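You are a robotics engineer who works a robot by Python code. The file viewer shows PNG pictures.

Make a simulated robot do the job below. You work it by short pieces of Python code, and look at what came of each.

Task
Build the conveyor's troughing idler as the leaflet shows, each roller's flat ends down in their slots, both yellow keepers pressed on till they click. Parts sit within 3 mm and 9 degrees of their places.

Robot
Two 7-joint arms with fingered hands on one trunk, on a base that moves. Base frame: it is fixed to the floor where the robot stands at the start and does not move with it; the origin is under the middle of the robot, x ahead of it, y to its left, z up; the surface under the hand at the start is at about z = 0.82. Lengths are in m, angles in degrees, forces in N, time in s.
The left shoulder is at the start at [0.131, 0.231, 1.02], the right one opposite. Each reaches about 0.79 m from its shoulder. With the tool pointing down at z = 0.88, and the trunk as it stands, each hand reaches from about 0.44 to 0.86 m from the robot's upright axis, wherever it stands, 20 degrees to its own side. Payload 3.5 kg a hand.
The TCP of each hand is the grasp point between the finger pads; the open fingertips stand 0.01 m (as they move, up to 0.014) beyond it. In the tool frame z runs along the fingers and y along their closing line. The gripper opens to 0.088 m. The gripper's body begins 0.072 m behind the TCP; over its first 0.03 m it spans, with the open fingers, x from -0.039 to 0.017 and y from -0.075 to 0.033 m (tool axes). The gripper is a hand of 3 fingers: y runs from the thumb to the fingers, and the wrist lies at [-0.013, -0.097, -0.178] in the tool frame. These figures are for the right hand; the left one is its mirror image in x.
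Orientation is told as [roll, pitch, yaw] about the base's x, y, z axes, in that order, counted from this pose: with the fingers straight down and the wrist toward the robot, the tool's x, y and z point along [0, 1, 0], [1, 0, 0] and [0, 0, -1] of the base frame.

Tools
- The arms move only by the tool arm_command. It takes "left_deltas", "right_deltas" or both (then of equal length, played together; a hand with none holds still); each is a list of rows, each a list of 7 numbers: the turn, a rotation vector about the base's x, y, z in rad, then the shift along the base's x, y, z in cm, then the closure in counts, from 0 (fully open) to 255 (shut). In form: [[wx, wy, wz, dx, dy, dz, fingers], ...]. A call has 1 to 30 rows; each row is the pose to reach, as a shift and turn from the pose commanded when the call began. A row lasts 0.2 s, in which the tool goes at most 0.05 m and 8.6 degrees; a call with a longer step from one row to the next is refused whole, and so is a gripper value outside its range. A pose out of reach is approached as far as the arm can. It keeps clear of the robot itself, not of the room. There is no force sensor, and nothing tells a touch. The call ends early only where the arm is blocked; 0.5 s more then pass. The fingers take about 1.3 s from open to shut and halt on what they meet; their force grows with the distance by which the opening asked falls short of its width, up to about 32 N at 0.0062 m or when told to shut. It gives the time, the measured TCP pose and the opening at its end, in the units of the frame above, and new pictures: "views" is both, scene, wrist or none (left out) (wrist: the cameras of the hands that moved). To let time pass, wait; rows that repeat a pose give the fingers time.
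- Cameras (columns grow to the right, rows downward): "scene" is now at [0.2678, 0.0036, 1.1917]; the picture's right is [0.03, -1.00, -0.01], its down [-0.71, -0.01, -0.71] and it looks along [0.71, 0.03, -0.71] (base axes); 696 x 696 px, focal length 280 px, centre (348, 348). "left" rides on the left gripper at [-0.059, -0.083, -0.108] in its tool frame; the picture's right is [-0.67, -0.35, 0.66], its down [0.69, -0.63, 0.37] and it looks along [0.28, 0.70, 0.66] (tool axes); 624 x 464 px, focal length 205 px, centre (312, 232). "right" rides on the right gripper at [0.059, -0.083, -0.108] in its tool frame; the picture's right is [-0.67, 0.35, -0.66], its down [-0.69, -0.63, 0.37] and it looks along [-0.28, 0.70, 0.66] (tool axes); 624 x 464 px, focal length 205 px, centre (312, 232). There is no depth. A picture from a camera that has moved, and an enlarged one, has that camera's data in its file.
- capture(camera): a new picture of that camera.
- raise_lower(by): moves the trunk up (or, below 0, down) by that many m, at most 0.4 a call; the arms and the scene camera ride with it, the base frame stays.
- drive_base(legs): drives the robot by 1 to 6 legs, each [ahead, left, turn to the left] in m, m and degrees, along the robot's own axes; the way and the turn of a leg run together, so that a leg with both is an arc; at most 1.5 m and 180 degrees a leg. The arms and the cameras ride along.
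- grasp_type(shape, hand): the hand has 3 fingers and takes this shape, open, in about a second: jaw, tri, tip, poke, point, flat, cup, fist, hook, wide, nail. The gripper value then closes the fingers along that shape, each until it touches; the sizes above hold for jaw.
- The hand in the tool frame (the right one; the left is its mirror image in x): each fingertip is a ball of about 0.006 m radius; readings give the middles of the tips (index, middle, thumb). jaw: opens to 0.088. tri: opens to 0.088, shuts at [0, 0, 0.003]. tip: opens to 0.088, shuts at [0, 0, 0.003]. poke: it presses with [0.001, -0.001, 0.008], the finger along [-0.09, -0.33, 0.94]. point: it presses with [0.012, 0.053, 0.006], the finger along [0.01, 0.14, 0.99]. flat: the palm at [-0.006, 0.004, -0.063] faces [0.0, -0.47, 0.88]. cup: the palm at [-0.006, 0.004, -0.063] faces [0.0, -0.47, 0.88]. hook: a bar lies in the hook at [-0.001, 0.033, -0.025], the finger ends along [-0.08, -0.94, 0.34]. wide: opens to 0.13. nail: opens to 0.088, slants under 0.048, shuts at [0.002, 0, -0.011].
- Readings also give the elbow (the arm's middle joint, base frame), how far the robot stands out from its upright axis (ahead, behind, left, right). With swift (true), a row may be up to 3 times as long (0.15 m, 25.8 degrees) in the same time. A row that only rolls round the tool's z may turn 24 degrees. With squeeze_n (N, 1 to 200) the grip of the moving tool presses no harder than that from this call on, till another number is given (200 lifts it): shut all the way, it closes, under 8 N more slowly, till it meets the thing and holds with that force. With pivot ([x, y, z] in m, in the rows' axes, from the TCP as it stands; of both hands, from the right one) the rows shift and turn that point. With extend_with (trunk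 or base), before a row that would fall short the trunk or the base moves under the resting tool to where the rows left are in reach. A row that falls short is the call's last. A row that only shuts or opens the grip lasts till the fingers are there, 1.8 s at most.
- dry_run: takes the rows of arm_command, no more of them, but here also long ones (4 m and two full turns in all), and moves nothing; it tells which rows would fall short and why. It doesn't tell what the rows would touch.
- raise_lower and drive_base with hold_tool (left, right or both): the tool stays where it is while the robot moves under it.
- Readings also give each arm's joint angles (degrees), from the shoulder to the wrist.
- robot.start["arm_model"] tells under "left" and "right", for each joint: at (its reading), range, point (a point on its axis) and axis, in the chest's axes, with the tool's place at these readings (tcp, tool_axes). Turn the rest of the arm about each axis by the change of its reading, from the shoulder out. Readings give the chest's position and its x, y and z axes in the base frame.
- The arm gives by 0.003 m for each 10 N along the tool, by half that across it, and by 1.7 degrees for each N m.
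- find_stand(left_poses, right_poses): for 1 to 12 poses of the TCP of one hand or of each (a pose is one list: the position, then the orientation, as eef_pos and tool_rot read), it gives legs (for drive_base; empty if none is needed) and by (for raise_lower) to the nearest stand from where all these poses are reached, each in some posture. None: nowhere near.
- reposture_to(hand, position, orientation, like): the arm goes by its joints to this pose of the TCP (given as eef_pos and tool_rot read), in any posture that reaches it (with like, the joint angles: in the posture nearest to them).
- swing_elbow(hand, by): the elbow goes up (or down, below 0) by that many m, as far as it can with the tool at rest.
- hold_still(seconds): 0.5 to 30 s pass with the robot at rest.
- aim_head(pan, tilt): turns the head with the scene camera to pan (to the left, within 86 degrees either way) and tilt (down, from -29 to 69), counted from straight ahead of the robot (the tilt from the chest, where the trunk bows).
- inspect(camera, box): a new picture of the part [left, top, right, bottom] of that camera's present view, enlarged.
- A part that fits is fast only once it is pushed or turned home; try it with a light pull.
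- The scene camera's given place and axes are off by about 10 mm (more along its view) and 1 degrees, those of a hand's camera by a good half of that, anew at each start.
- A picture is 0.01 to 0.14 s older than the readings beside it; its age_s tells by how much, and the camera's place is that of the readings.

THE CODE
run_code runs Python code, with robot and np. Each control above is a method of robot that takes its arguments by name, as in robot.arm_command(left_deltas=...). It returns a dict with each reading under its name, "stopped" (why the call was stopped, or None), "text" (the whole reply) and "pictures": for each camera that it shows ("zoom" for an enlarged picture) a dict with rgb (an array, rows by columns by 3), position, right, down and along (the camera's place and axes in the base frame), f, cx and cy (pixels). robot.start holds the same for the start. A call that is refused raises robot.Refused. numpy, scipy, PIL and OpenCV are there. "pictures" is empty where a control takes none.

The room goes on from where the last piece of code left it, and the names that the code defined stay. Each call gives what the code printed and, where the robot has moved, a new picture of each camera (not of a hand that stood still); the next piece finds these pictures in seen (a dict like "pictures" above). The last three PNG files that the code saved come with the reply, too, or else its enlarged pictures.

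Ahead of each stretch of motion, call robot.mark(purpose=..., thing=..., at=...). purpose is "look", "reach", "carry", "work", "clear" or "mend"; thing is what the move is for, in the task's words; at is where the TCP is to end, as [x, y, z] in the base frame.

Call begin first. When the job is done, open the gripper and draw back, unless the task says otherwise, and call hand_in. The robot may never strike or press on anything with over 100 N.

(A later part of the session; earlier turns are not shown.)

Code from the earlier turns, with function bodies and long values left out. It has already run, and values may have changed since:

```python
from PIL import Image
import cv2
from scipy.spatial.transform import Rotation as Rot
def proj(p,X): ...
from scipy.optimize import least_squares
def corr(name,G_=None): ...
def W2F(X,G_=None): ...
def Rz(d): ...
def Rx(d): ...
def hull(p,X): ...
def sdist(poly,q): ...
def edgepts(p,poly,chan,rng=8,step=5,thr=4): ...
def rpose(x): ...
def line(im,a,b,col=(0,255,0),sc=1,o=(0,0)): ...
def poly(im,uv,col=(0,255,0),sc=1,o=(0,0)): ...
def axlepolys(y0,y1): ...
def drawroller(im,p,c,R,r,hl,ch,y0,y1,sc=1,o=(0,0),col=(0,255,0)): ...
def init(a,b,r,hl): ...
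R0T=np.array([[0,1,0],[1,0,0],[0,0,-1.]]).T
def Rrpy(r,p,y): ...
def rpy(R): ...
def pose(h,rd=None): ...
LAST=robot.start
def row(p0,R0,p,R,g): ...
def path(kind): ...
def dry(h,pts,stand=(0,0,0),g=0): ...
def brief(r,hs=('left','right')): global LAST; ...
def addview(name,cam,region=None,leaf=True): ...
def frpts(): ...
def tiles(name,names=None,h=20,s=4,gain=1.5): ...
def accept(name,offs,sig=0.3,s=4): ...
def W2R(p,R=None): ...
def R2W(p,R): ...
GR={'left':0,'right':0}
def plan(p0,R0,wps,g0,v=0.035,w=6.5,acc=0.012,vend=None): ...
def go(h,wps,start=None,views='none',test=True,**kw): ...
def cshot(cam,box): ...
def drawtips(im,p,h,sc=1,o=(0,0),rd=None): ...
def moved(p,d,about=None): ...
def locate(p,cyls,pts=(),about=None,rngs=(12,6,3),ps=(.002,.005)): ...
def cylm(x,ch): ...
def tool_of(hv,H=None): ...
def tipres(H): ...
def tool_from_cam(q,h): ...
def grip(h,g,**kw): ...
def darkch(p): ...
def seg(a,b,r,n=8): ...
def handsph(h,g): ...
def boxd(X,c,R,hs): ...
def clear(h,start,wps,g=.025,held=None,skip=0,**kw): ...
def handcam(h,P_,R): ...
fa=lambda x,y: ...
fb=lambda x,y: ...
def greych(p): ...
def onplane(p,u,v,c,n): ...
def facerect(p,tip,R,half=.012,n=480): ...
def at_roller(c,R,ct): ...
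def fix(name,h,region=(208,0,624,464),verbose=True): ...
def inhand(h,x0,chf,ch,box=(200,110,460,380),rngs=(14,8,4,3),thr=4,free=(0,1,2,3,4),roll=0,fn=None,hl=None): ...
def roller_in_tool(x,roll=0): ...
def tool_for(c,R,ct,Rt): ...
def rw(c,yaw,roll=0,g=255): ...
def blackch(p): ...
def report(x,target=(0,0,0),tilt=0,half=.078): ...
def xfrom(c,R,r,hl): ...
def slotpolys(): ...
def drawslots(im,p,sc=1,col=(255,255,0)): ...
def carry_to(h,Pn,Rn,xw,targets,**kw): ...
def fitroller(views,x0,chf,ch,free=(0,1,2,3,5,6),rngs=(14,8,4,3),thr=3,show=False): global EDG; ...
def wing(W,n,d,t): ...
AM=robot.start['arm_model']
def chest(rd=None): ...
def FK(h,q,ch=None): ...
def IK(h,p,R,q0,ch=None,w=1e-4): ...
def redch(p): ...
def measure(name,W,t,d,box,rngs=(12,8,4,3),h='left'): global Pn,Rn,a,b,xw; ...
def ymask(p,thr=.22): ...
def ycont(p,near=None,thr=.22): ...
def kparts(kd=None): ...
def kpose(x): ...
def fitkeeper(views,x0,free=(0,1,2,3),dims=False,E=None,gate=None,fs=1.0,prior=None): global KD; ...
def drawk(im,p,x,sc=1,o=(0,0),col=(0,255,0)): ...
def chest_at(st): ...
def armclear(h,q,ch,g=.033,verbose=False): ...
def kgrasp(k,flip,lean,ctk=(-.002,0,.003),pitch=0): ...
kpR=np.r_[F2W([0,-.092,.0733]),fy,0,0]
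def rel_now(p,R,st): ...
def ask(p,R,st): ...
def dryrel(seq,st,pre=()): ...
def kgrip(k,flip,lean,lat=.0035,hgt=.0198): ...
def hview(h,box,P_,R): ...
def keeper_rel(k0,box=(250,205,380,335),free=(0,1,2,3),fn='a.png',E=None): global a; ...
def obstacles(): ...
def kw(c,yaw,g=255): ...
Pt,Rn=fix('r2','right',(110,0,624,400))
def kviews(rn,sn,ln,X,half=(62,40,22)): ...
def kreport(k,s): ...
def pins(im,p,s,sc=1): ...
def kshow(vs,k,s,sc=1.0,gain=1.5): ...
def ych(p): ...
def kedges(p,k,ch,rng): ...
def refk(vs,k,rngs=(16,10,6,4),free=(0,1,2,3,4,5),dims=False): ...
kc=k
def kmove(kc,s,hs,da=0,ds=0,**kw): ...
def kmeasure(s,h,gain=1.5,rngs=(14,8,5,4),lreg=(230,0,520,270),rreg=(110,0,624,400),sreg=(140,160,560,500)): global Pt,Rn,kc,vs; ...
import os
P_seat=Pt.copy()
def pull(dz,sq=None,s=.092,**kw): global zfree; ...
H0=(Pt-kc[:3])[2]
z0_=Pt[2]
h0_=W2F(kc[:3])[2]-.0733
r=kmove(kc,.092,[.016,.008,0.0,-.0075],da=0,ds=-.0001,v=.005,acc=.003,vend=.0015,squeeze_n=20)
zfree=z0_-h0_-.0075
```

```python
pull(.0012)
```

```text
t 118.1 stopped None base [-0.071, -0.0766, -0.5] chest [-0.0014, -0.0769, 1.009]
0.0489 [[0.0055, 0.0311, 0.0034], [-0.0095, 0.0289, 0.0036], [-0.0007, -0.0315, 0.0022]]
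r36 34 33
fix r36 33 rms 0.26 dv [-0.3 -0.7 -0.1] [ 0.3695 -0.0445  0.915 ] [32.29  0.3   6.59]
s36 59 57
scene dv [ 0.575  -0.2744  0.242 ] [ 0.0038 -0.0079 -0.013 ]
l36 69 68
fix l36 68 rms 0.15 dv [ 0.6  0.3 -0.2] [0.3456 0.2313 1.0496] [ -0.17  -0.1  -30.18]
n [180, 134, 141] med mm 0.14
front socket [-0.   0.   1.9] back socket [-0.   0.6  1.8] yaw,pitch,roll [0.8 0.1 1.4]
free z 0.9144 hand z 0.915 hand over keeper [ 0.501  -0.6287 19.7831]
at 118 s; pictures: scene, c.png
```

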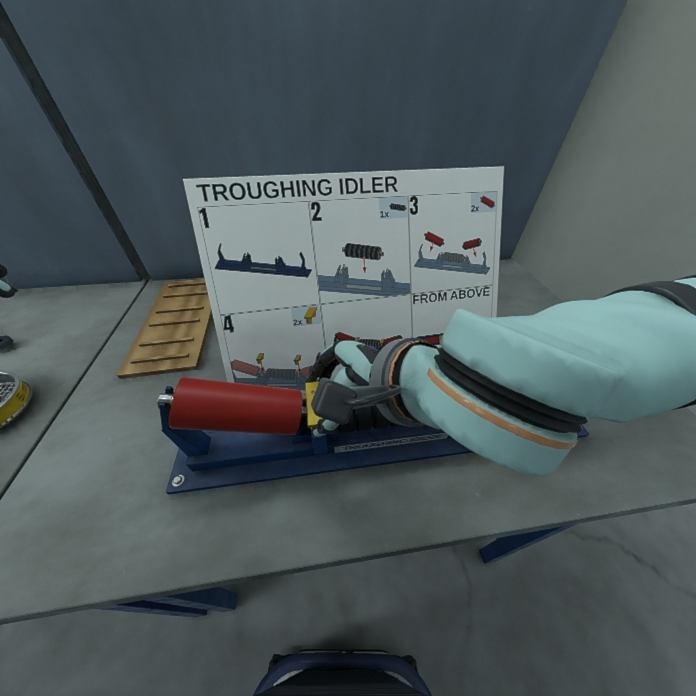

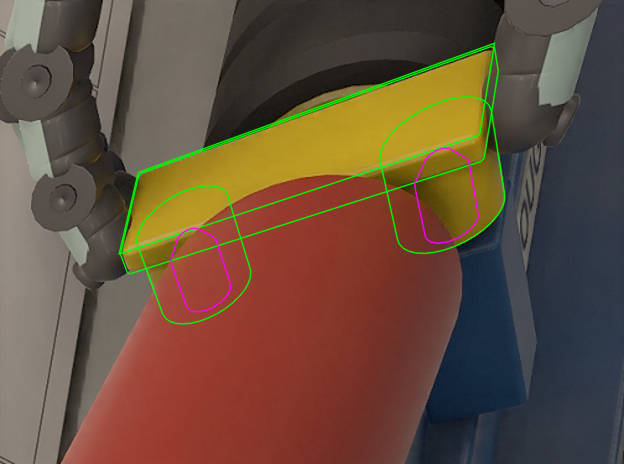

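```python
robot.mark(purpose='mend',thing='left keeper: lift clear and press home again',at=list(P_seat))
r=robot.arm_command(right_deltas=[[0,0,0,0,0,.45,255],[0,0,0,0,-.02,1.2,255],[0,0,0,0,-.04,1.65,255]],squeeze_n=14,views='none');brief(r,())
kmeasure(.092,0.018,rngs=(24,14,8,5,4));H0=(Pt-kc[:3])[2];z0_=Pt[2];h0_=W2F(kc[:3])[2]-.0733
robot.mark(purpose='work',thing='press the yellow keeper home on the left pins',at=list(P_seat))
r=kmove(kc,.092,[.016,.008,0.0,-.0125],da=0,ds=-.0001,v=.005,acc=.003,vend=.0015,squeeze_n=32)
zfree=z0_-h0_-.0125
kmeasure(.092,0.0,rngs=(16,10,6,4));print('free z',round(zfree,4),'hand z',Pt[2].round(4),'hand over keeper',(Pt-kc[:3])*1e3,H0*1e3)
robot.mark(purpose='work',thing='light pull on the left keeper',at=list(Pt+[0,0,.003]))
pull(.0088,6)
```

```text
t 119.1 stopped None base [-0.071, -0.0766, -0.5] chest [-0.0014, -0.077, 1.0089]
r37 38 38
fix r37 38 rms 0.3 dv [ 0.4 -0.7  0.3] [ 0.3698 -0.0448  0.9311] [32.28  0.37  6.62]
s37 52 52
scene dv [ 0.4281 -0.2314  0.2515] [ 0.0138 -0.0014 -0.0089]
l37 67 66
fix l37 66 rms 0.15 dv [ 0.6  0.3 -0.1] [0.3458 0.2313 1.0493] [ -0.19  -0.08 -30.18]
n [181, 123, 247] med mm 0.13
front socket [ 0.2 -1.  18.2] back socket [ 0.2 -0.4 18.2] yaw,pitch,roll [ 0.9  0.1 -0. ]
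rows 7
t 120.8 stopped None base [-0.071, -0.0766, -0.5] chest [-0.0036, -0.0779, 1.0076]
right [0.369, -0.0465, 0.9096] [32.8, -0.3, 6.0] gap 0.0396 q [111.1, 57.1, -74.7, 136.7, -147.6, 77.4, -80.3] elbow [0.3215, -0.4476, 1.0767]
r38 31 30
fix r38 30 rms 0.27 dv [0.1 0.5 0.9] [ 0.369  -0.0461  0.9076] [32.59 -0.16  5.96]
s38 59 57
scene dv [ 0.4953 -0.3058  0.2353] [ 0.0113 -0.0086 -0.0142]
l38 69 67
fix l38 67 rms 0.17 dv [0.3 0.5 0.2] [0.3447 0.2307 1.0495] [ -0.13  -0.08 -30.18]
n [182, 154, 108] med mm 0.14
front socket [-0.   0.6  0.3] back socket [-0.  -0.2 -0. ] yaw,pitch,roll [-1.   0.4  0.2]
free z 0.9004 hand z 0.9076 hand over keeper [ 0.0711 -2.1503 14.2016] 19.63381064540881
t 121.9 stopped None base [-0.071, -0.0766, -0.5] chest [-0.0005, -0.0777, 1.0075]
0.0467 [[0.0058, 0.0321, 0.0032], [-0.0102, 0.0292, 0.0028], [0.0009, -0.0317, 0.0027]]
r39 31 30
fix r39 30 rms 0.35 dv [-0.7  0.3  0.8] [ 0.3688 -0.0451  0.9093] [32.22  0.57  5.61]
s39 59 58
scene dv [ 0.4703 -0.2343  0.2841] [ 0.006  -0.0048 -0.0091]
l39 69 69
fix l39 69 rms 0.14 dv [ 0.2 -0.3  0.5] [0.3459 0.2307 1.0497] [ -0.16  -0.07 -30.18]
n [182, 144, 116] med mm 0.17
front socket [-0.   0.6  0.2] back socket [-0.   0.  -0.1] yaw,pitch,roll [-0.9  0.5  0.6]
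free z 0.9092 hand z 0.9093 hand over keeper [-0.1256 -1.2617 15.9431]
at 122 s; pictures: scene, right, c.png
```

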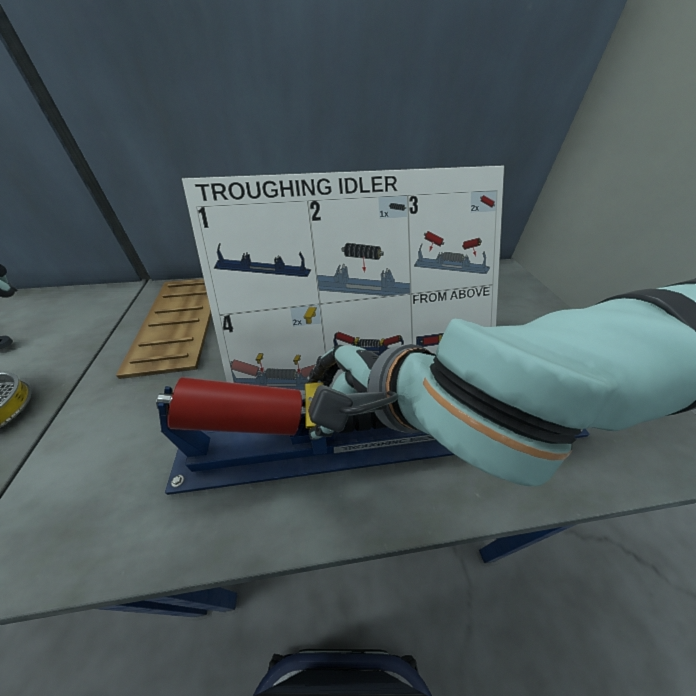

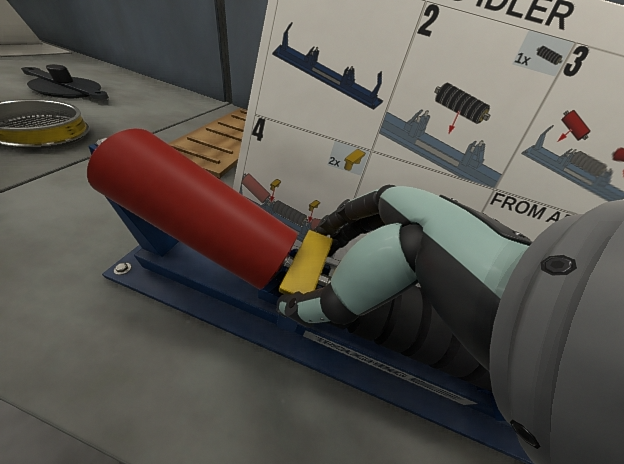

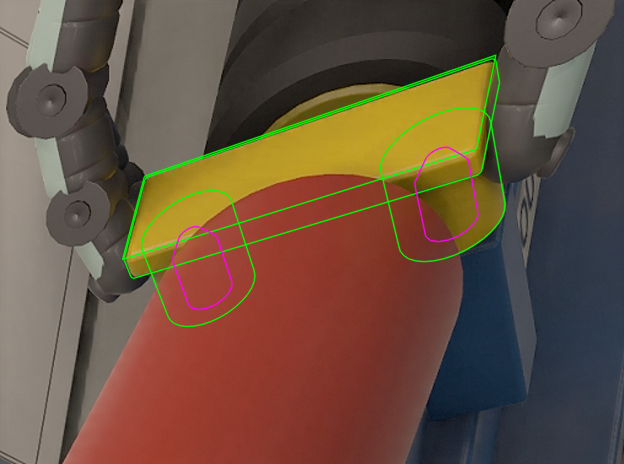

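```python
robot.mark(purpose='clear',thing='left keeper',at=list(Pt+[0,-.02,.05]))
zb=Pt[2];r=grip('right',48)
kmeasure(.092,0.0,rngs=(12,8,5,4));print('spring back mm',(Pt[2]-zb)*1e3);os.remove('b.png')
```

```text
t 123.1 stopped None base [-0.071, -0.0765, -0.5] chest [-0.001, -0.0772, 1.0077]
right [0.3688, -0.0441, 0.9108] [32.3, 0.4, 5.6] gap 0.0731 q [112.0, 56.7, -74.4, 136.6, -146.4, 78.3, -80.4] elbow [0.3225, -0.4424, 1.0828]
[[0.0042, 0.0422, 0.0025], [-0.0091, 0.0412, 0.003], [-0.0004, -0.0428, 0.0035]]
r40 32 30
fix r40 30 rms 0.29 dv [-0.2  0.1  0.2] [ 0.3683 -0.0441  0.9096] [32.23  0.46  5.76]
s40 59 57
scene dv [ 0.469  -0.2725  0.2464] [ 0.0136 -0.0071 -0.0127]
l40 69 68
fix l40 68 rms 0.16 dv [-0.6  0.1 -0.9] [0.3456 0.2313 1.0494] [ -0.18  -0.1  -30.17]
n [198, 167, 142] med mm 0.14
front socket [-0.1  0.6  0.2] back socket [-0.1 -0.  -0.1] yaw,pitch,roll [-0.8  0.4  0.4]
spring back mm 0.29408637599959153
at 123 s; pictures: scene, right, a.png, c.png
```

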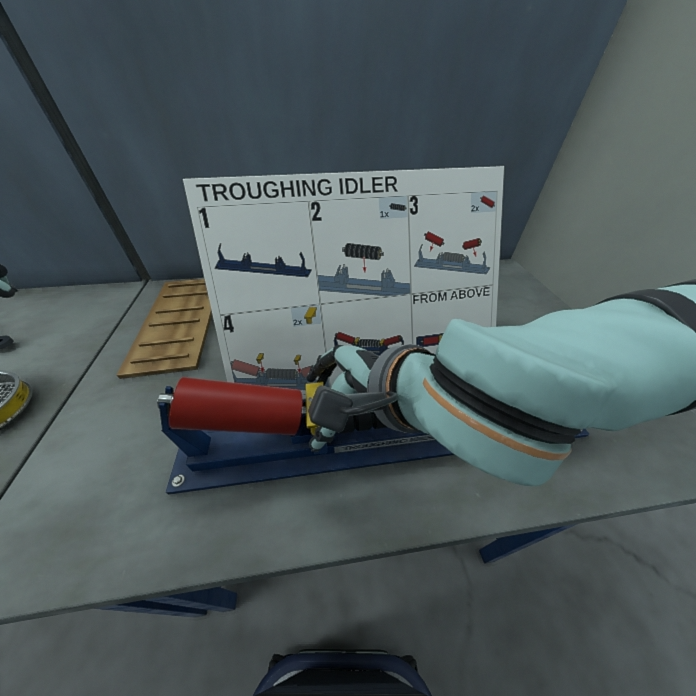

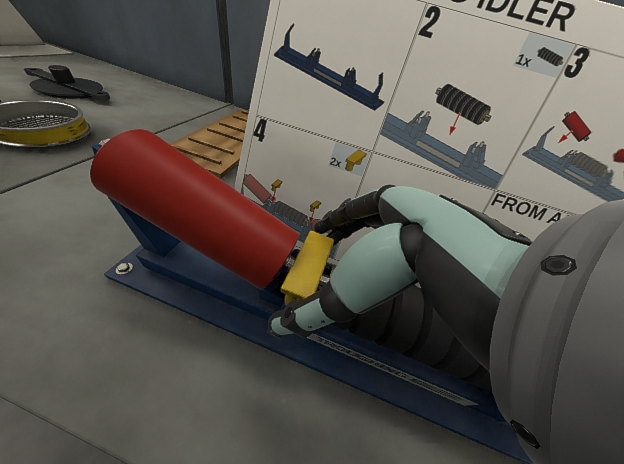

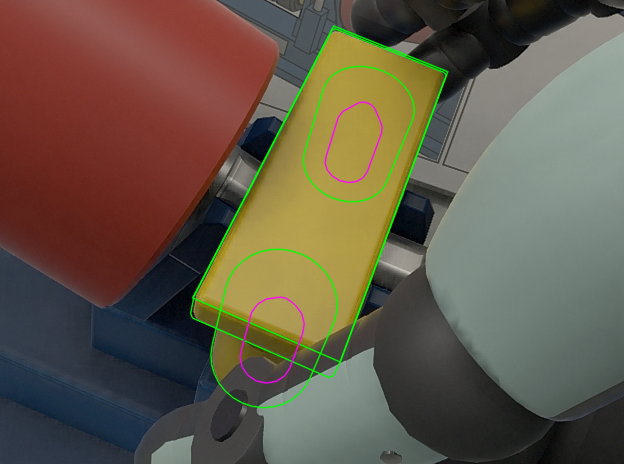

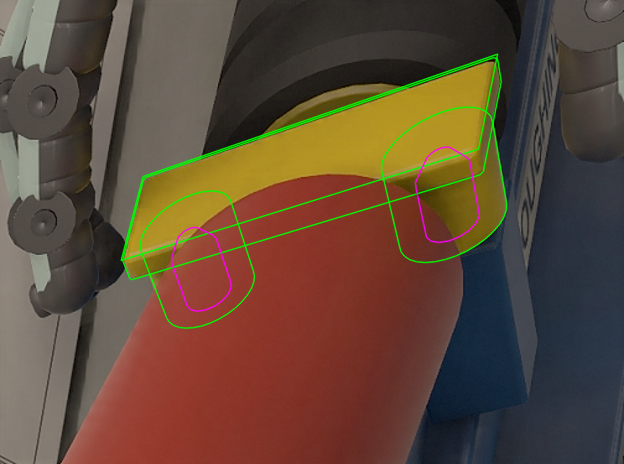

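```python
k2=np.array([.7492,-.2475,.8203,-70.1,0,0])
def kgrip2(k,lean,flip=1):
    "mean of the two fingertips over the middle of the end, upper finger at the plate"
    Rk=Rz(k[3]+180*flip);R=Rk@Rx(lean)@R0T;hgt=.0208-.005*abs(np.sin(np.radians(lean)))
    return k[:3]+[0,0,hgt]-R@[-.0015,0,.003],R
def seqk2(lean):
    pg,Rg=kgrip2(k2,lean);pp,Rp=kgrip2(kpR,lean);O=lambda y:Rz(y)@Rx(lean)@R0T
    return [(np.array([.62,-.45,1.0]),O(115)),(np.array([.725,-.36,.92]),Rg),(pg-Rg[:,2]*.04,Rg),(pg,Rg),(pg+[0,-.01,.04],Rg),(np.array([.70,-.39,.92]),O(115)),(np.array([.55,-.46,.98]),O(140)),(np.array([.43,-.38,1.03]),O(170)),(np.array([.40,-.25,.99]),O(186)),(pp+[0,0,.025],Rp),(pp,Rp),(pp-[0,0,.013],Rp),(pp+[0,0,.06],Rp)]
up=Pt-Rn[:,2]*.03+[0,0,.03]
spin=[(up,Rn),(np.array([.39,-.13,1.02]),Rrpy(25,0,-15)),(np.array([.39,-.24,1.04]),Rrpy(15,0,-55))]+[(np.array([.38,-.33,1.04]),Rrpy(0,0,y)) for y in(-100,-145,-190,-230,-265)]
print(dryrel([],None,spin))
def simik(seq,ch,q0,n=5):
    q=np.array(q0,float);p0,R0_=seq[0];out=[];q,e=IK('right',p0,R0_,q,ch)
    for (p1,R1) in seq[1:]:
        m=[]
        for t in np.linspace(0,1,n+1)[1:]:
            R=Rot.from_rotvec(Rot.from_matrix(R1@R0_.T).as_rotvec()*t).as_matrix()@R0_;q,e=IK('right',p0+(p1-p0)*t,R,q,ch,w=2e-4);m.append(armclear('right',q,ch)+(-e,))
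        out.append((np.round(q).astype(int).tolist(),np.round(np.min(m,0),3).tolist()));p0,R0_=p1,R1
    return out
for o in simik([(Pt,Rn)]+spin,chest(),LAST['right_joint angles']): print(o)
```

```text
right hand would fall short: row 6, 7, 8 (row 6: joint 7 at its end (1 is at the shoulder); short by 0.0 m and 151.0 degrees; another posture of the arm reaches the last pose; with extend_with the robot looks for a place from which the rows are in reach)
([116, 62, -69, 135, -133, 78, -87], [0.064, 0.225, 0.417, -0.0])
([131, 69, -71, 132, -128, 98, -90], [0.093, 0.259, 0.412, -0.0])
([148, 72, -88, 126, -132, 132, -89], [0.121, 0.3, 0.417, -0.0])
([160, 69, -116, 108, -132, 158, -95], [0.16, 0.229, 0.382, -0.0])
([160, 63, -127, 93, -115, 164, -68], [0.144, 0.178, 0.36, -0.0])
([146, 73, -111, 87, -96, 158, -14], [0.15, 0.167, 0.349, -0.0])
([138, 84, -100, 92, -70, 126, 47], [0.169, 0.173, 0.354, -0.0])
([140, 95, -98, 102, -63, 99, 91], [0.186, 0.216, 0.394, -0.0])
at 123 s; pictures: scene
```

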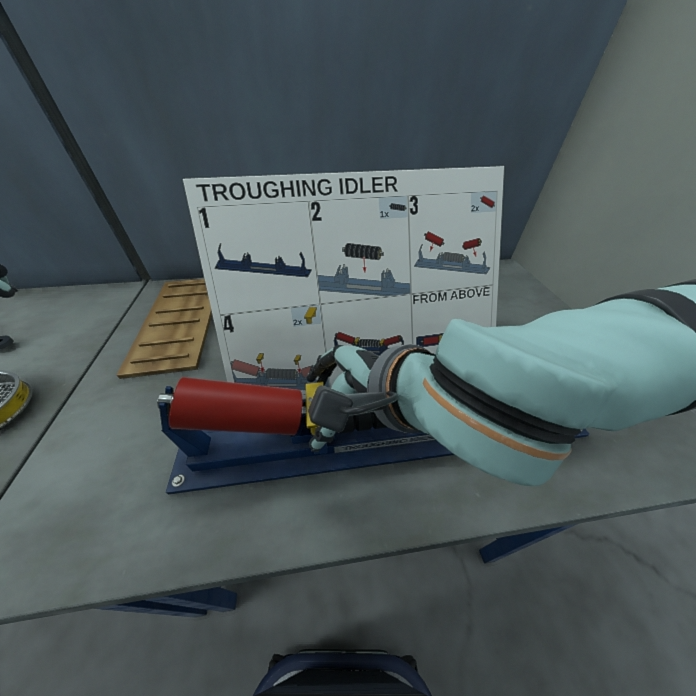

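```python
import inspect as _ins
r=robot.capture(camera='scene');print(r['text'][:600])
Image.fromarray(r['pictures']['scene']['rgb']).resize((1044,1044),Image.LANCZOS).save('s_now.png')
```

```text
taken
at 123 s; pictures: s_now.png
```

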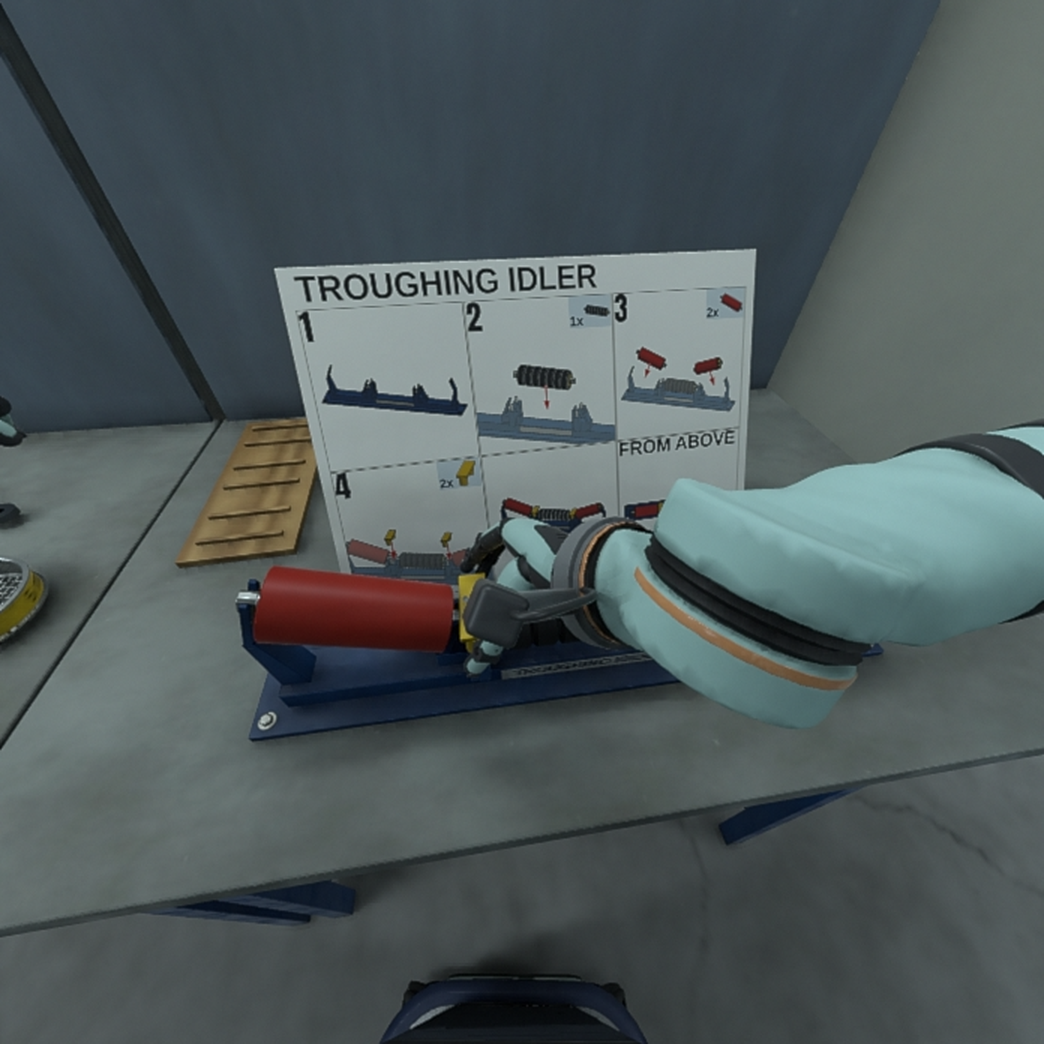

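```python
for nm,fn in (('r1','a.png'),('r2','b.png'),('r0','c.png')):
    p=corr(nm);print(nm,p['position'],p['rgb'].shape,proj(p,k2[:3]))
    im=p['rgb'].copy();im=np.clip(im.astype(float)*1.3,0,255).astype(np.uint8)
    u=proj(p,k2[:3]);cv2.circle(im,(int(u[0]),int(u[1])),40,(0,255,0),1)
    Image.fromarray(im).resize((1248,928)).save(fn)
```

```text
r1 [ 0.2599 -0.2254  1.2737] (1392, 1872, 3) [832.804  569.4237]
r2 [ 0.2883 -0.0644  1.0644] (1392, 1872, 3) [1394.0572  669.0302]
r0 [ 0.3336 -0.1462  1.2733] (1392, 1872, 3) [856.4296 666.0746]
at 123 s; pictures: a.png, b.png, c.png
```

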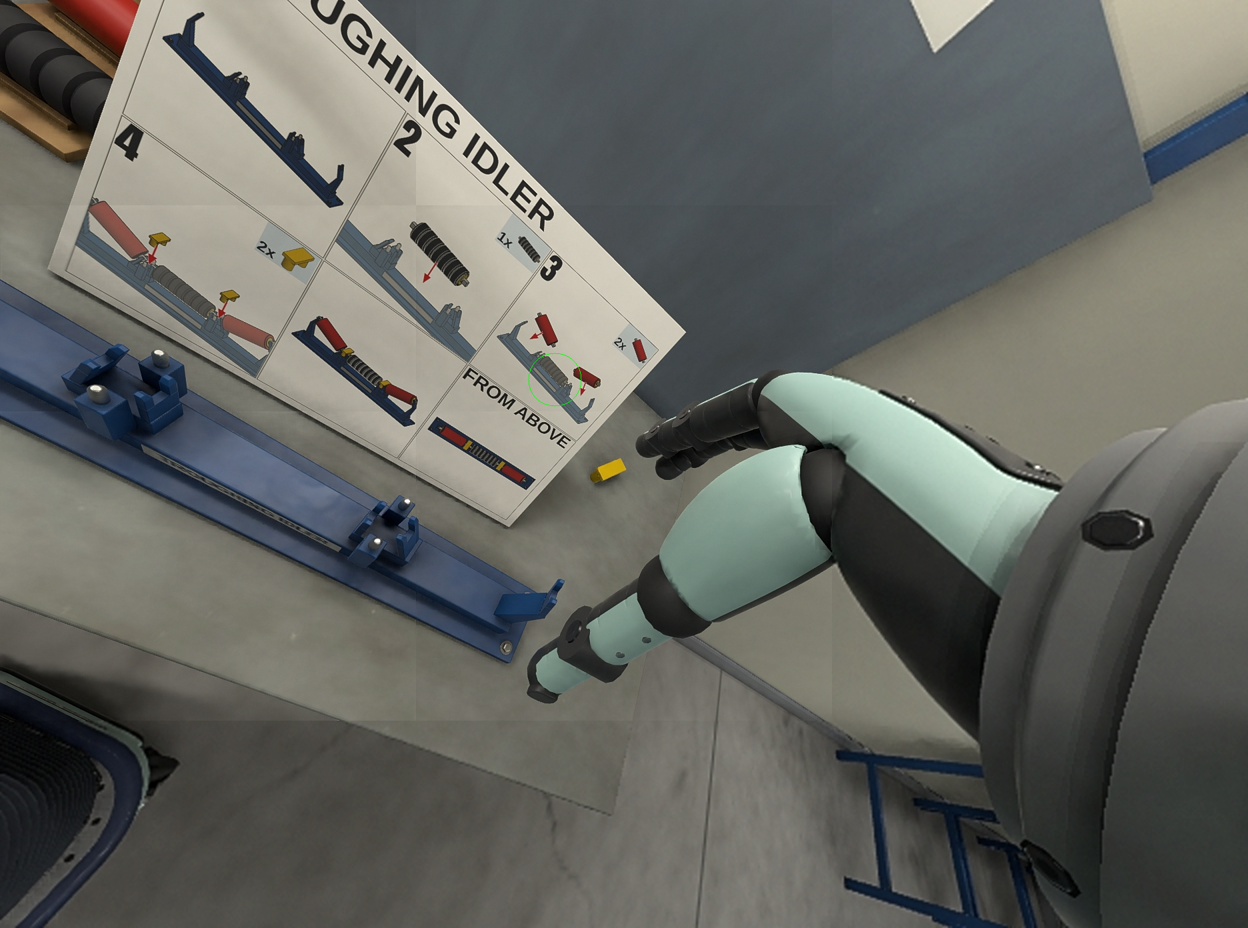

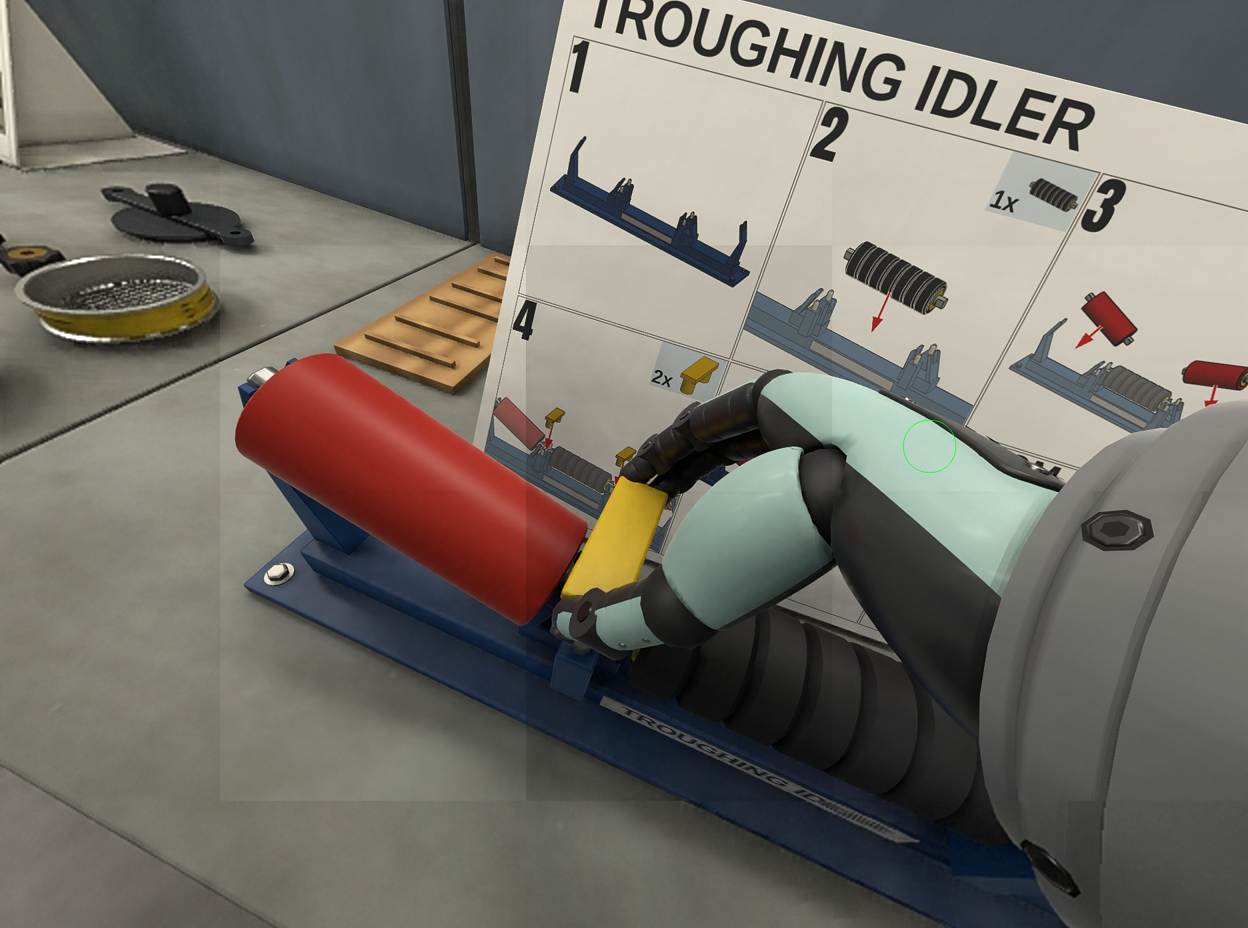

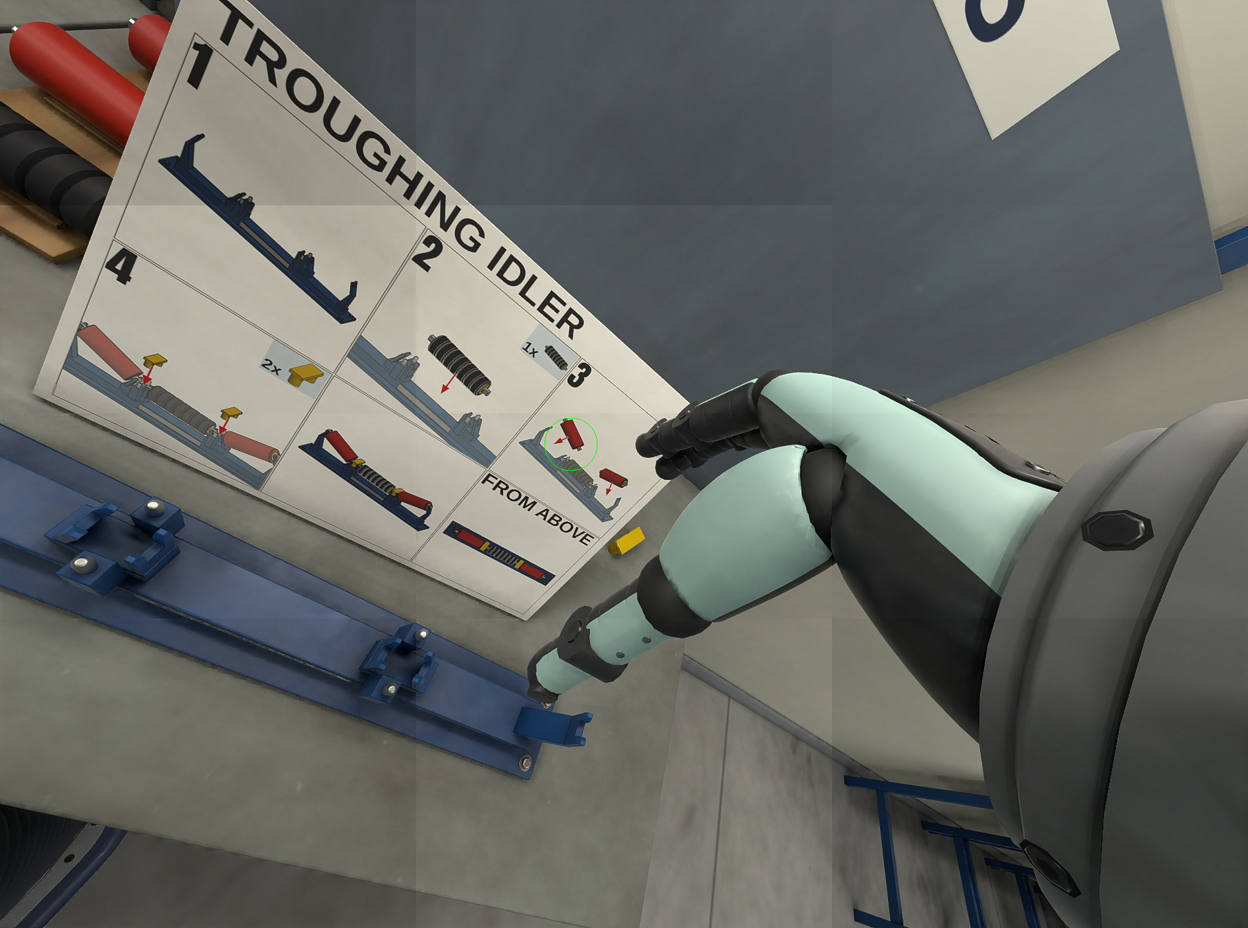

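```python
m=AM['right'];print(np.round(m['axis'],3));print(np.round(m['point'],3));print(m['at'],m['tcp'])
ax=np.array(m['axis']);print([np.degrees(np.arccos(ax[i]@ax[i+1]/np.linalg.norm(ax[i])/np.linalg.norm(ax[i+1]))).round(1) for i in range(6)])
print(FK('right',LAST['right_joint angles'])[2].round(3))
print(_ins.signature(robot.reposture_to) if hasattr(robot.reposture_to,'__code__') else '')
def sols(p,R,ch,n=40,seed=0):
    rs=np.random.default_rng(seed);rg=np.array(AM['right']['range']);out=[]
    for i in range(n):
        q0=np.r_[np.array([95,50,-45,80])+rs.normal(0,10,4),rs.uniform(-160,160,3)];q,e=IK('right',p,R,q0,ch)
        if e<2e-3: out.append(np.round(q).astype(int).tolist()+list(armclear('right',q,ch)))
    return sorted(out,key=lambda a:(a[5]>0,a[4]))
pg,Rg=kgrip2(k2,-6);ch=chest_at((.03,-.34,28))
for s_ in sols(pg,Rg,ch,24): print(s_)
```

```text
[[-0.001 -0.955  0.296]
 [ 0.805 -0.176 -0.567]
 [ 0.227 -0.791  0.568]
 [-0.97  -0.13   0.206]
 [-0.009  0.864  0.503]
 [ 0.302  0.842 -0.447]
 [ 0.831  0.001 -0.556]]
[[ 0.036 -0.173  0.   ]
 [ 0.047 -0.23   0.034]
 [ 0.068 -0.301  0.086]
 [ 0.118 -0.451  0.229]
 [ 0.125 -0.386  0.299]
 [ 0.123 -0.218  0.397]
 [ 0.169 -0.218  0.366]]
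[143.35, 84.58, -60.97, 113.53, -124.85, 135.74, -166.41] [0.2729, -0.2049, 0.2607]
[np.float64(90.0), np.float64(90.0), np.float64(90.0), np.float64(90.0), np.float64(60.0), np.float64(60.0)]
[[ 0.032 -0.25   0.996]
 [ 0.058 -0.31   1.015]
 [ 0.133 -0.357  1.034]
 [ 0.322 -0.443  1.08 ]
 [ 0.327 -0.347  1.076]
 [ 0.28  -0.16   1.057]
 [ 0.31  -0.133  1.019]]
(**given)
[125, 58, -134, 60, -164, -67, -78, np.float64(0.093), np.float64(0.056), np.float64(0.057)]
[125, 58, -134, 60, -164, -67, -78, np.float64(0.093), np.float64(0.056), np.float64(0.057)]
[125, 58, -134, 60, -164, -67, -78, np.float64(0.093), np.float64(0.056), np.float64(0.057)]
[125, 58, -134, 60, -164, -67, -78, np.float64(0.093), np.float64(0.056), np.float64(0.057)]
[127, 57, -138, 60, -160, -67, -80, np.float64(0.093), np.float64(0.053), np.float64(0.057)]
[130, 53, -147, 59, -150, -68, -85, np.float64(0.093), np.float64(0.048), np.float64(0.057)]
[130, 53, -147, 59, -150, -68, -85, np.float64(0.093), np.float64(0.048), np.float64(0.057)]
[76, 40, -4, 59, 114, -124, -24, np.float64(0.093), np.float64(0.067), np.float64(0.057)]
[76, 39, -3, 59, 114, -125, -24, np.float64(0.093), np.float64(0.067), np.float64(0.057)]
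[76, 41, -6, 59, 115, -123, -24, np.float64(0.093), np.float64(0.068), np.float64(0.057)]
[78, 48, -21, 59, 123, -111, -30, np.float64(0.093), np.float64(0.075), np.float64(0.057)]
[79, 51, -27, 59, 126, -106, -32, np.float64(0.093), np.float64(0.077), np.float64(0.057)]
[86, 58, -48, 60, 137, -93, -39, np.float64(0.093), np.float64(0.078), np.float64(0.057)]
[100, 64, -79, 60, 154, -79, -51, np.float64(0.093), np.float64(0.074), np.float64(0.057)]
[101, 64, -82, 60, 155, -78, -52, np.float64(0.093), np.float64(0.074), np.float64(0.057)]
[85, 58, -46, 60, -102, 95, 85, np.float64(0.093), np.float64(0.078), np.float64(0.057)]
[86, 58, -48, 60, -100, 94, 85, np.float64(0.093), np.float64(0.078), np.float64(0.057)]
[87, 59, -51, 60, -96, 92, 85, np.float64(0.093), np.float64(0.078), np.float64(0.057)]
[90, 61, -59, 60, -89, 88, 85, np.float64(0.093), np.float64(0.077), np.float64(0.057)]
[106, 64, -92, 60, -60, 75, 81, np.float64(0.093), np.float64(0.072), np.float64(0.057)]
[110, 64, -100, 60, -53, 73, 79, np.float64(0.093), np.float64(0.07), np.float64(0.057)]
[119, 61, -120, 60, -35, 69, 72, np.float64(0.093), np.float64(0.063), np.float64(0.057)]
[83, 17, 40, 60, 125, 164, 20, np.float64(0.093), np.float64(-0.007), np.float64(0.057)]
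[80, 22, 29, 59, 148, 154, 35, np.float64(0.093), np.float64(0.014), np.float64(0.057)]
at 123 s; pictures: none, as the robot has not moved
```

```python
def jpath(qa,qb,ch=None,n=40):
    ch=ch or chest();pa=FK('right',qa,ch)[0];pb=FK('right',qb,ch)[0];ob=obstacles();mn={};dev=0;zl=9;hd=9;tr=[]
    head=np.array(seen['scene']['position']) if 'scene' in seen else None
    for t in np.linspace(0,1,n):
        q=np.array(qa)*(1-t)+np.array(qb)*t;p,R,pts=FK('right',q,ch);d=pb-pa;u=np.clip((p-pa)@d/(d@d+1e-9),0,1);dev=max(dev,np.linalg.norm(p-pa-u*d));zl=min(zl,p[2]);tr.append(p)
        S=[(p+R@c,r) for c,r in handsph('right',.035)]+seg(pts[3],pts[5],.048,12);X=np.array([c for c,r in S]);rr=np.array([r for c,r in S])
        for k,o in ob.items(): mn[k]=min(mn.get(k,9),(boxd(X,*o)-rr).min())
    return dict(dev=round(dev,3),zlow=round(zl,3),**{k:round(v,3) for k,v in mn.items() if v<.2}),np.array(tr)
qn=LAST['right_joint angles'];ch=chest()
for pB,yB in (((.39,-.47,1.06),84),((.39,-.50,1.06),60),((.42,-.50,1.06),40)):
  RB=Rz(yB)@Rx(-6)@R0T;qB,e=IK('right',np.array(pB),RB,[86,58,-48,90,137,-93,-10],ch);print('B',pB,yB,qB.round(),e.round(4))
  for pA_,rA in (((.36,-.30,1.06),(15,0,0)),((.36,-.38,1.06),(0,0,-30)),((.40,-.40,1.08),(0,-40,-30)),((.33,-.42,1.06),(0,0,-70))):
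    qA=np.array(qn,float);p_,R_=Pt,Rn;RA=Rrpy(rA) if _ins.signature(Rrpy).parameters.__len__()==1 else Rrpy(*rA)
    for t in np.linspace(0,1,8)[1:]:
        qA,e=IK('right',p_+(np.array(pA_)-p_)*t,Rot.from_rotvec(Rot.from_matrix(RA@R_.T).as_rotvec()*t).as_matrix()@R_,qA,ch,w=2e-4)
    print('  A',pA_,rA,qA.round(),e.round(4),jpath(qA,qB)[0])
```

```text
B (0.39, -0.47, 1.06) 84 [  53.   92.    9.   93.  164. -123.   -8.] 0.2325
  A (0.36, -0.3, 1.06) (15, 0, 0) [ 125.  104.  -62.  131. -102.   93. -142.] 0.0 {'dev': np.float64(0.331), 'zlow': np.float64(1.048), 'leaf': np.float64(0.167), 'beam': np.float64(0.187), 'outerR': np.float64(0.085), 'innerR': np.float64(0.145), 'black': np.float64(0.15), 'wingR': np.float64(0.089)}
  A (0.36, -0.38, 1.06) (0, 0, -30) [ 141.  101.  -79.  129. -134.  132. -145.] 0.0 {'dev': np.float64(0.34), 'zlow': np.float64(1.048), 'leaf': np.float64(0.161), 'beam': np.float64(0.187), 'outerR': np.float64(0.083), 'innerR': np.float64(0.14), 'black': np.float64(0.145), 'wingR': np.float64(0.071)}
  A (0.4, -0.4, 1.08) (0, -40, -30) [  84.  107.  -24.  144. -164.  120. -136.] 0.1165 {'dev': np.float64(0.287), 'zlow': np.float64(1.048), 'leaf': np.float64(0.16), 'beam': np.float64(0.177), 'outerR': np.float64(0.079), 'innerR': np.float64(0.127), 'black': np.float64(0.134), 'wingR': np.float64(0.064)}
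  A (0.33, -0.42, 1.06) (0, 0, -70) [ 170.   97. -115.  126. -156.  164. -137.] 0.053 {'dev': np.float64(0.362), 'zlow': np.float64(1.045), 'leaf': np.float64(0.147), 'table': np.float64(0.198), 'beam': np.float64(0.168), 'outerR': np.float64(0.067), 'innerR': np.float64(0.12), 'black': np.float64(0.127), 'wingR': np.float64(0.052)}
B (0.39, -0.5, 1.06) 60 [  47.   95.   17.   89.  162. -125.    6.] 0.0001
  A (0.36, -0.3, 1.06) (15, 0, 0) [ 125.  104.  -62.  131. -102.   93. -142.] 0.0 {'dev': np.float64(0.338), 'zlow': np.float64(1.06), 'leaf': np.float64(0.186), 'beam': np.float64(0.196), 'outerR': np.float64(0.102), 'innerR': np.float64(0.146), 'black': np.float64(0.152), 'wingR': np.float64(0.089)}
  A (0.36, -0.38, 1.06) (0, 0, -30) [ 141.  101.  -79.  129. -134.  132. -145.] 0.0 {'dev': np.float64(0.346), 'zlow': np.float64(1.058), 'leaf': np.float64(0.186), 'beam': np.float64(0.19), 'outerR': np.float64(0.084), 'innerR': np.float64(0.144), 'black': np.float64(0.151), 'wingR': np.float64(0.072)}
  A (0.4, -0.4, 1.08) (0, -40, -30) [  84.  107.  -24.  144. -164.  120. -136.] 0.1165 {'dev': np.float64(0.291), 'zlow': np.float64(1.054), 'leaf': np.float64(0.161), 'beam': np.float64(0.18), 'outerR': np.float64(0.08), 'innerR': np.float64(0.131), 'black': np.float64(0.14), 'wingR': np.float64(0.066)}
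  A (0.33, -0.42, 1.06) (0, 0, -70) [ 170.   97. -115.  126. -156.  164. -137.] 0.053 {'dev': np.float64(0.361), 'zlow': np.float64(1.047), 'leaf': np.float64(0.185), 'beam': np.float64(0.17), 'outerR': np.float64(0.067), 'innerR': np.float64(0.126), 'black': np.float64(0.134), 'wingR': np.float64(0.054)}
B (0.42, -0.5, 1.06) 40 [  49.   98.   10.   92.  146. -112.   16.] 0.0001
  A (0.36, -0.3, 1.06) (15, 0, 0) [ 125.  104.  -62.  131. -102.   93. -142.] 0.0 {'dev': np.float64(0.325), 'zlow': np.float64(1.06), 'leaf': np.float64(0.186), 'beam': np.float64(0.196), 'outerR': np.float64(0.102), 'innerR': np.float64(0.145), 'black': np.float64(0.151), 'wingR': np.float64(0.089)}
  A (0.36, -0.38, 1.06) (0, 0, -30) [ 141.  101.  -79.  129. -134.  132. -145.] 0.0 {'dev': np.float64(0.333), 'zlow': np.float64(1.057), 'leaf': np.float64(0.185), 'beam': np.float64(0.188), 'outerR': np.float64(0.082), 'innerR': np.float64(0.143), 'black': np.float64(0.15), 'wingR': np.float64(0.071)}
  A (0.4, -0.4, 1.08) (0, -40, -30) [  84.  107.  -24.  144. -164.  120. -136.] 0.1165 {'dev': np.float64(0.28), 'zlow': np.float64(1.052), 'leaf': np.float64(0.159), 'beam': np.float64(0.179), 'outerR': np.float64(0.079), 'innerR': np.float64(0.131), 'black': np.float64(0.139), 'wingR': np.float64(0.065)}
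  A (0.33, -0.42, 1.06) (0, 0, -70) [ 170.   97. -115.  126. -156.  164. -137.] 0.053 {'dev': np.float64(0.347), 'zlow': np.float64(1.045), 'leaf': np.float64(0.183), 'table': np.float64(0.198), 'beam': np.float64(0.167), 'outerR': np.float64(0.064), 'innerR': np.float64(0.124), 'black': np.float64(0.132), 'wingR': np.float64(0.052)}
at 123 s; pictures: none, as the robot has not moved
```

```python
def family(p,R,ch,qs):
    out=[]
    for q3 in(-10,-30,-50,-70,-90):
        rg=np.array(AM['right']['range']);q0=np.array(qs,float);q0[2]=q3
        def f(y):
            q=np.r_[y[:2],q3,y[2:]];a,B,_=FK('right',q,ch);return np.r_[(a-p)*10,Rot.from_matrix(B@R.T).as_rotvec()*2]
        ix=[0,1,3,4,5,6];s=least_squares(f,q0[ix],bounds=(rg[ix,0],rg[ix,1]));q=np.r_[s.x[:2],q3,s.x[2:]]
        if np.abs(s.fun).max()<3e-3: out.append((np.round(q).astype(int).tolist(),[float(a) for a in armclear('right',q,ch)],FK('right',q,ch)[2][3].round(2).tolist()))
    return out
for st in((.03,-.34,28),(.0,-.34,28),(0,-.30,20),(-.01,-.38,32)):
  for lean in(-8,-18):
    ch=chest_at(st);print('stand',st,'lean',lean)
    for nm,k,qs in(('pick',k2,[86,58,-48,60,-100,94,85]),('place',kpR,[92,43,-45,108,-99,128,67])):
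        for o in family(*kgrip2(k,lean),ch,qs)[::2]: print('   ',nm,o)
```

```text
stand (0.03, -0.34, 28) lean -8
    pick ([75, 43, -10, 62, -143, 117, 75], [0.089, 0.072, 0.064], [0.54, -0.49, 0.91])
    pick ([86, 60, -50, 63, -96, 89, 86], [0.089, 0.078, 0.064], [0.56, -0.53, 0.99])
    pick ([105, 66, -90, 63, -62, 72, 83], [0.089, 0.072, 0.064], [0.55, -0.53, 1.05])
    place ([81, 40, -30, 115, -109, 135, 66], [0.067, 0.028, 0.29], [0.55, -0.45, 0.93])
    place ([109, 62, -70, 117, -70, 95, 65], [0.067, 0.07, 0.291], [0.55, -0.51, 1.08])
stand (0.03, -0.34, 28) lean -18
    pick ([68, 46, -10, 74, -137, 106, 81], [0.071, 0.07, 0.089], [0.54, -0.52, 0.9])
    pick ([82, 66, -50, 75, -94, 75, 92], [0.071, 0.071, 0.089], [0.55, -0.57, 0.98])
    pick ([104, 72, -90, 76, -62, 57, 88], [0.071, 0.068, 0.089], [0.55, -0.56, 1.06])
    place ([78, 48, -30, 120, -98, 119, 67], [0.059, 0.043, 0.292], [0.55, -0.49, 0.93])
    place ([107, 68, -70, 121, -65, 85, 61], [0.059, 0.072, 0.3], [0.55, -0.54, 1.08])
stand (0.0, -0.34, 28) lean -8
    pick ([82, 42, -10, 47, -145, 117, 66], [0.089, 0.056, 0.064], [0.52, -0.46, 0.94])
    pick ([90, 55, -50, 48, -99, 95, 76], [0.089, 0.065, 0.064], [0.53, -0.5, 0.99])
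    pick ([105, 59, -90, 48, -62, 80, 74], [0.089, 0.061, 0.064], [0.53, -0.5, 1.04])
    place ([81, 42, -30, 110, -113, 140, 57], [0.067, 0.044, 0.318], [0.52, -0.46, 0.93])
    place ([108, 63, -70, 111, -72, 101, 58], [0.067, 0.074, 0.32], [0.52, -0.51, 1.07])
stand (0.0, -0.34, 28) lean -18
    pick ([73, 45, -10, 63, -138, 106, 74], [0.071, 0.063, 0.089], [0.51, -0.5, 0.91])
    pick ([85, 62, -50, 64, -95, 79, 84], [0.071, 0.067, 0.089], [0.52, -0.54, 0.98])
    pick ([104, 67, -90, 64, -60, 62, 80], [0.071, 0.063, 0.089], [0.52, -0.54, 1.05])
    place ([79, 49, -30, 115, -100, 123, 59], [0.059, 0.054, 0.32], [0.52, -0.5, 0.94])
    place ([106, 69, -70, 116, -66, 91, 54], [0.059, 0.072, 0.32], [0.52, -0.54, 1.07])
stand (0, -0.3, 20) lean -8
    pick ([91, 33, -10, 33, -151, 117, 57], [0.089, 0.038, 0.064], [0.5, -0.43, 0.97])
    pick ([97, 42, -50, 33, -105, 101, 66], [0.089, 0.047, 0.064], [0.51, -0.46, 1.0])
    pick ([107, 46, -90, 34, -63, 89, 64], [0.089, 0.046, 0.064], [0.51, -0.46, 1.03])
    place ([82, 35, -30, 108, -122, 151, 46], [0.067, 0.051, 0.32], [0.49, -0.46, 0.92])
    place ([109, 57, -70, 109, -74, 105, 53], [0.067, 0.074, 0.32], [0.5, -0.51, 1.07])
stand (0, -0.3, 20) lean -18
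    pick ([81, 36, -10, 54, -144, 109, 65], [0.071, 0.052, 0.089], [0.49, -0.47, 0.92])
    pick ([90, 51, -50, 54, -98, 84, 76], [0.071, 0.061, 0.089], [0.5, -0.51, 0.98])
    pick ([106, 56, -90, 55, -59, 68, 73], [0.071, 0.058, 0.089], [0.5, -0.51, 1.05])
    place ([80, 42, -30, 112, -107, 132, 51], [0.059, 0.059, 0.32], [0.5, -0.49, 0.93])
    place ([107, 63, -70, 113, -68, 95, 49], [0.059, 0.072, 0.32], [0.49, -0.54, 1.07])
stand (-0.01, -0.38, 32) lean -8
    pick ([83, 43, -10, 43, -145, 114, 67], [0.089, 0.057, 0.064], [0.52, -0.47, 0.95])
    pick ([91, 54, -50, 43, -100, 94, 76], [0.089, 0.065, 0.064], [0.53, -0.5, 0.99])
    pick ([104, 59, -90, 44, -62, 80, 74], [0.089, 0.062, 0.064], [0.53, -0.5, 1.04])
    place ([82, 42, -30, 106, -115, 140, 56], [0.067, 0.046, 0.32], [0.52, -0.46, 0.93])
    place ([108, 62, -70, 107, -73, 102, 59], [0.067, 0.074, 0.32], [0.52, -0.51, 1.07])
stand (-0.01, -0.38, 32) lean -18
    pick ([74, 46, -10, 60, -138, 104, 75], [0.071, 0.064, 0.089], [0.52, -0.5, 0.92])
    pick ([85, 62, -50, 61, -95, 78, 85], [0.071, 0.067, 0.089], [0.53, -0.54, 0.99])
    pick ([104, 67, -90, 61, -60, 62, 81], [0.071, 0.064, 0.089], [0.53, -0.54, 1.05])
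    place ([79, 49, -30, 111, -102, 123, 59], [0.059, 0.055, 0.32], [0.52, -0.5, 0.94])
    place ([106, 68, -70, 112, -67, 91, 55], [0.059, 0.072, 0.32], [0.52, -0.54, 1.07])
at 123 s; pictures: none, as the robot has not moved
```

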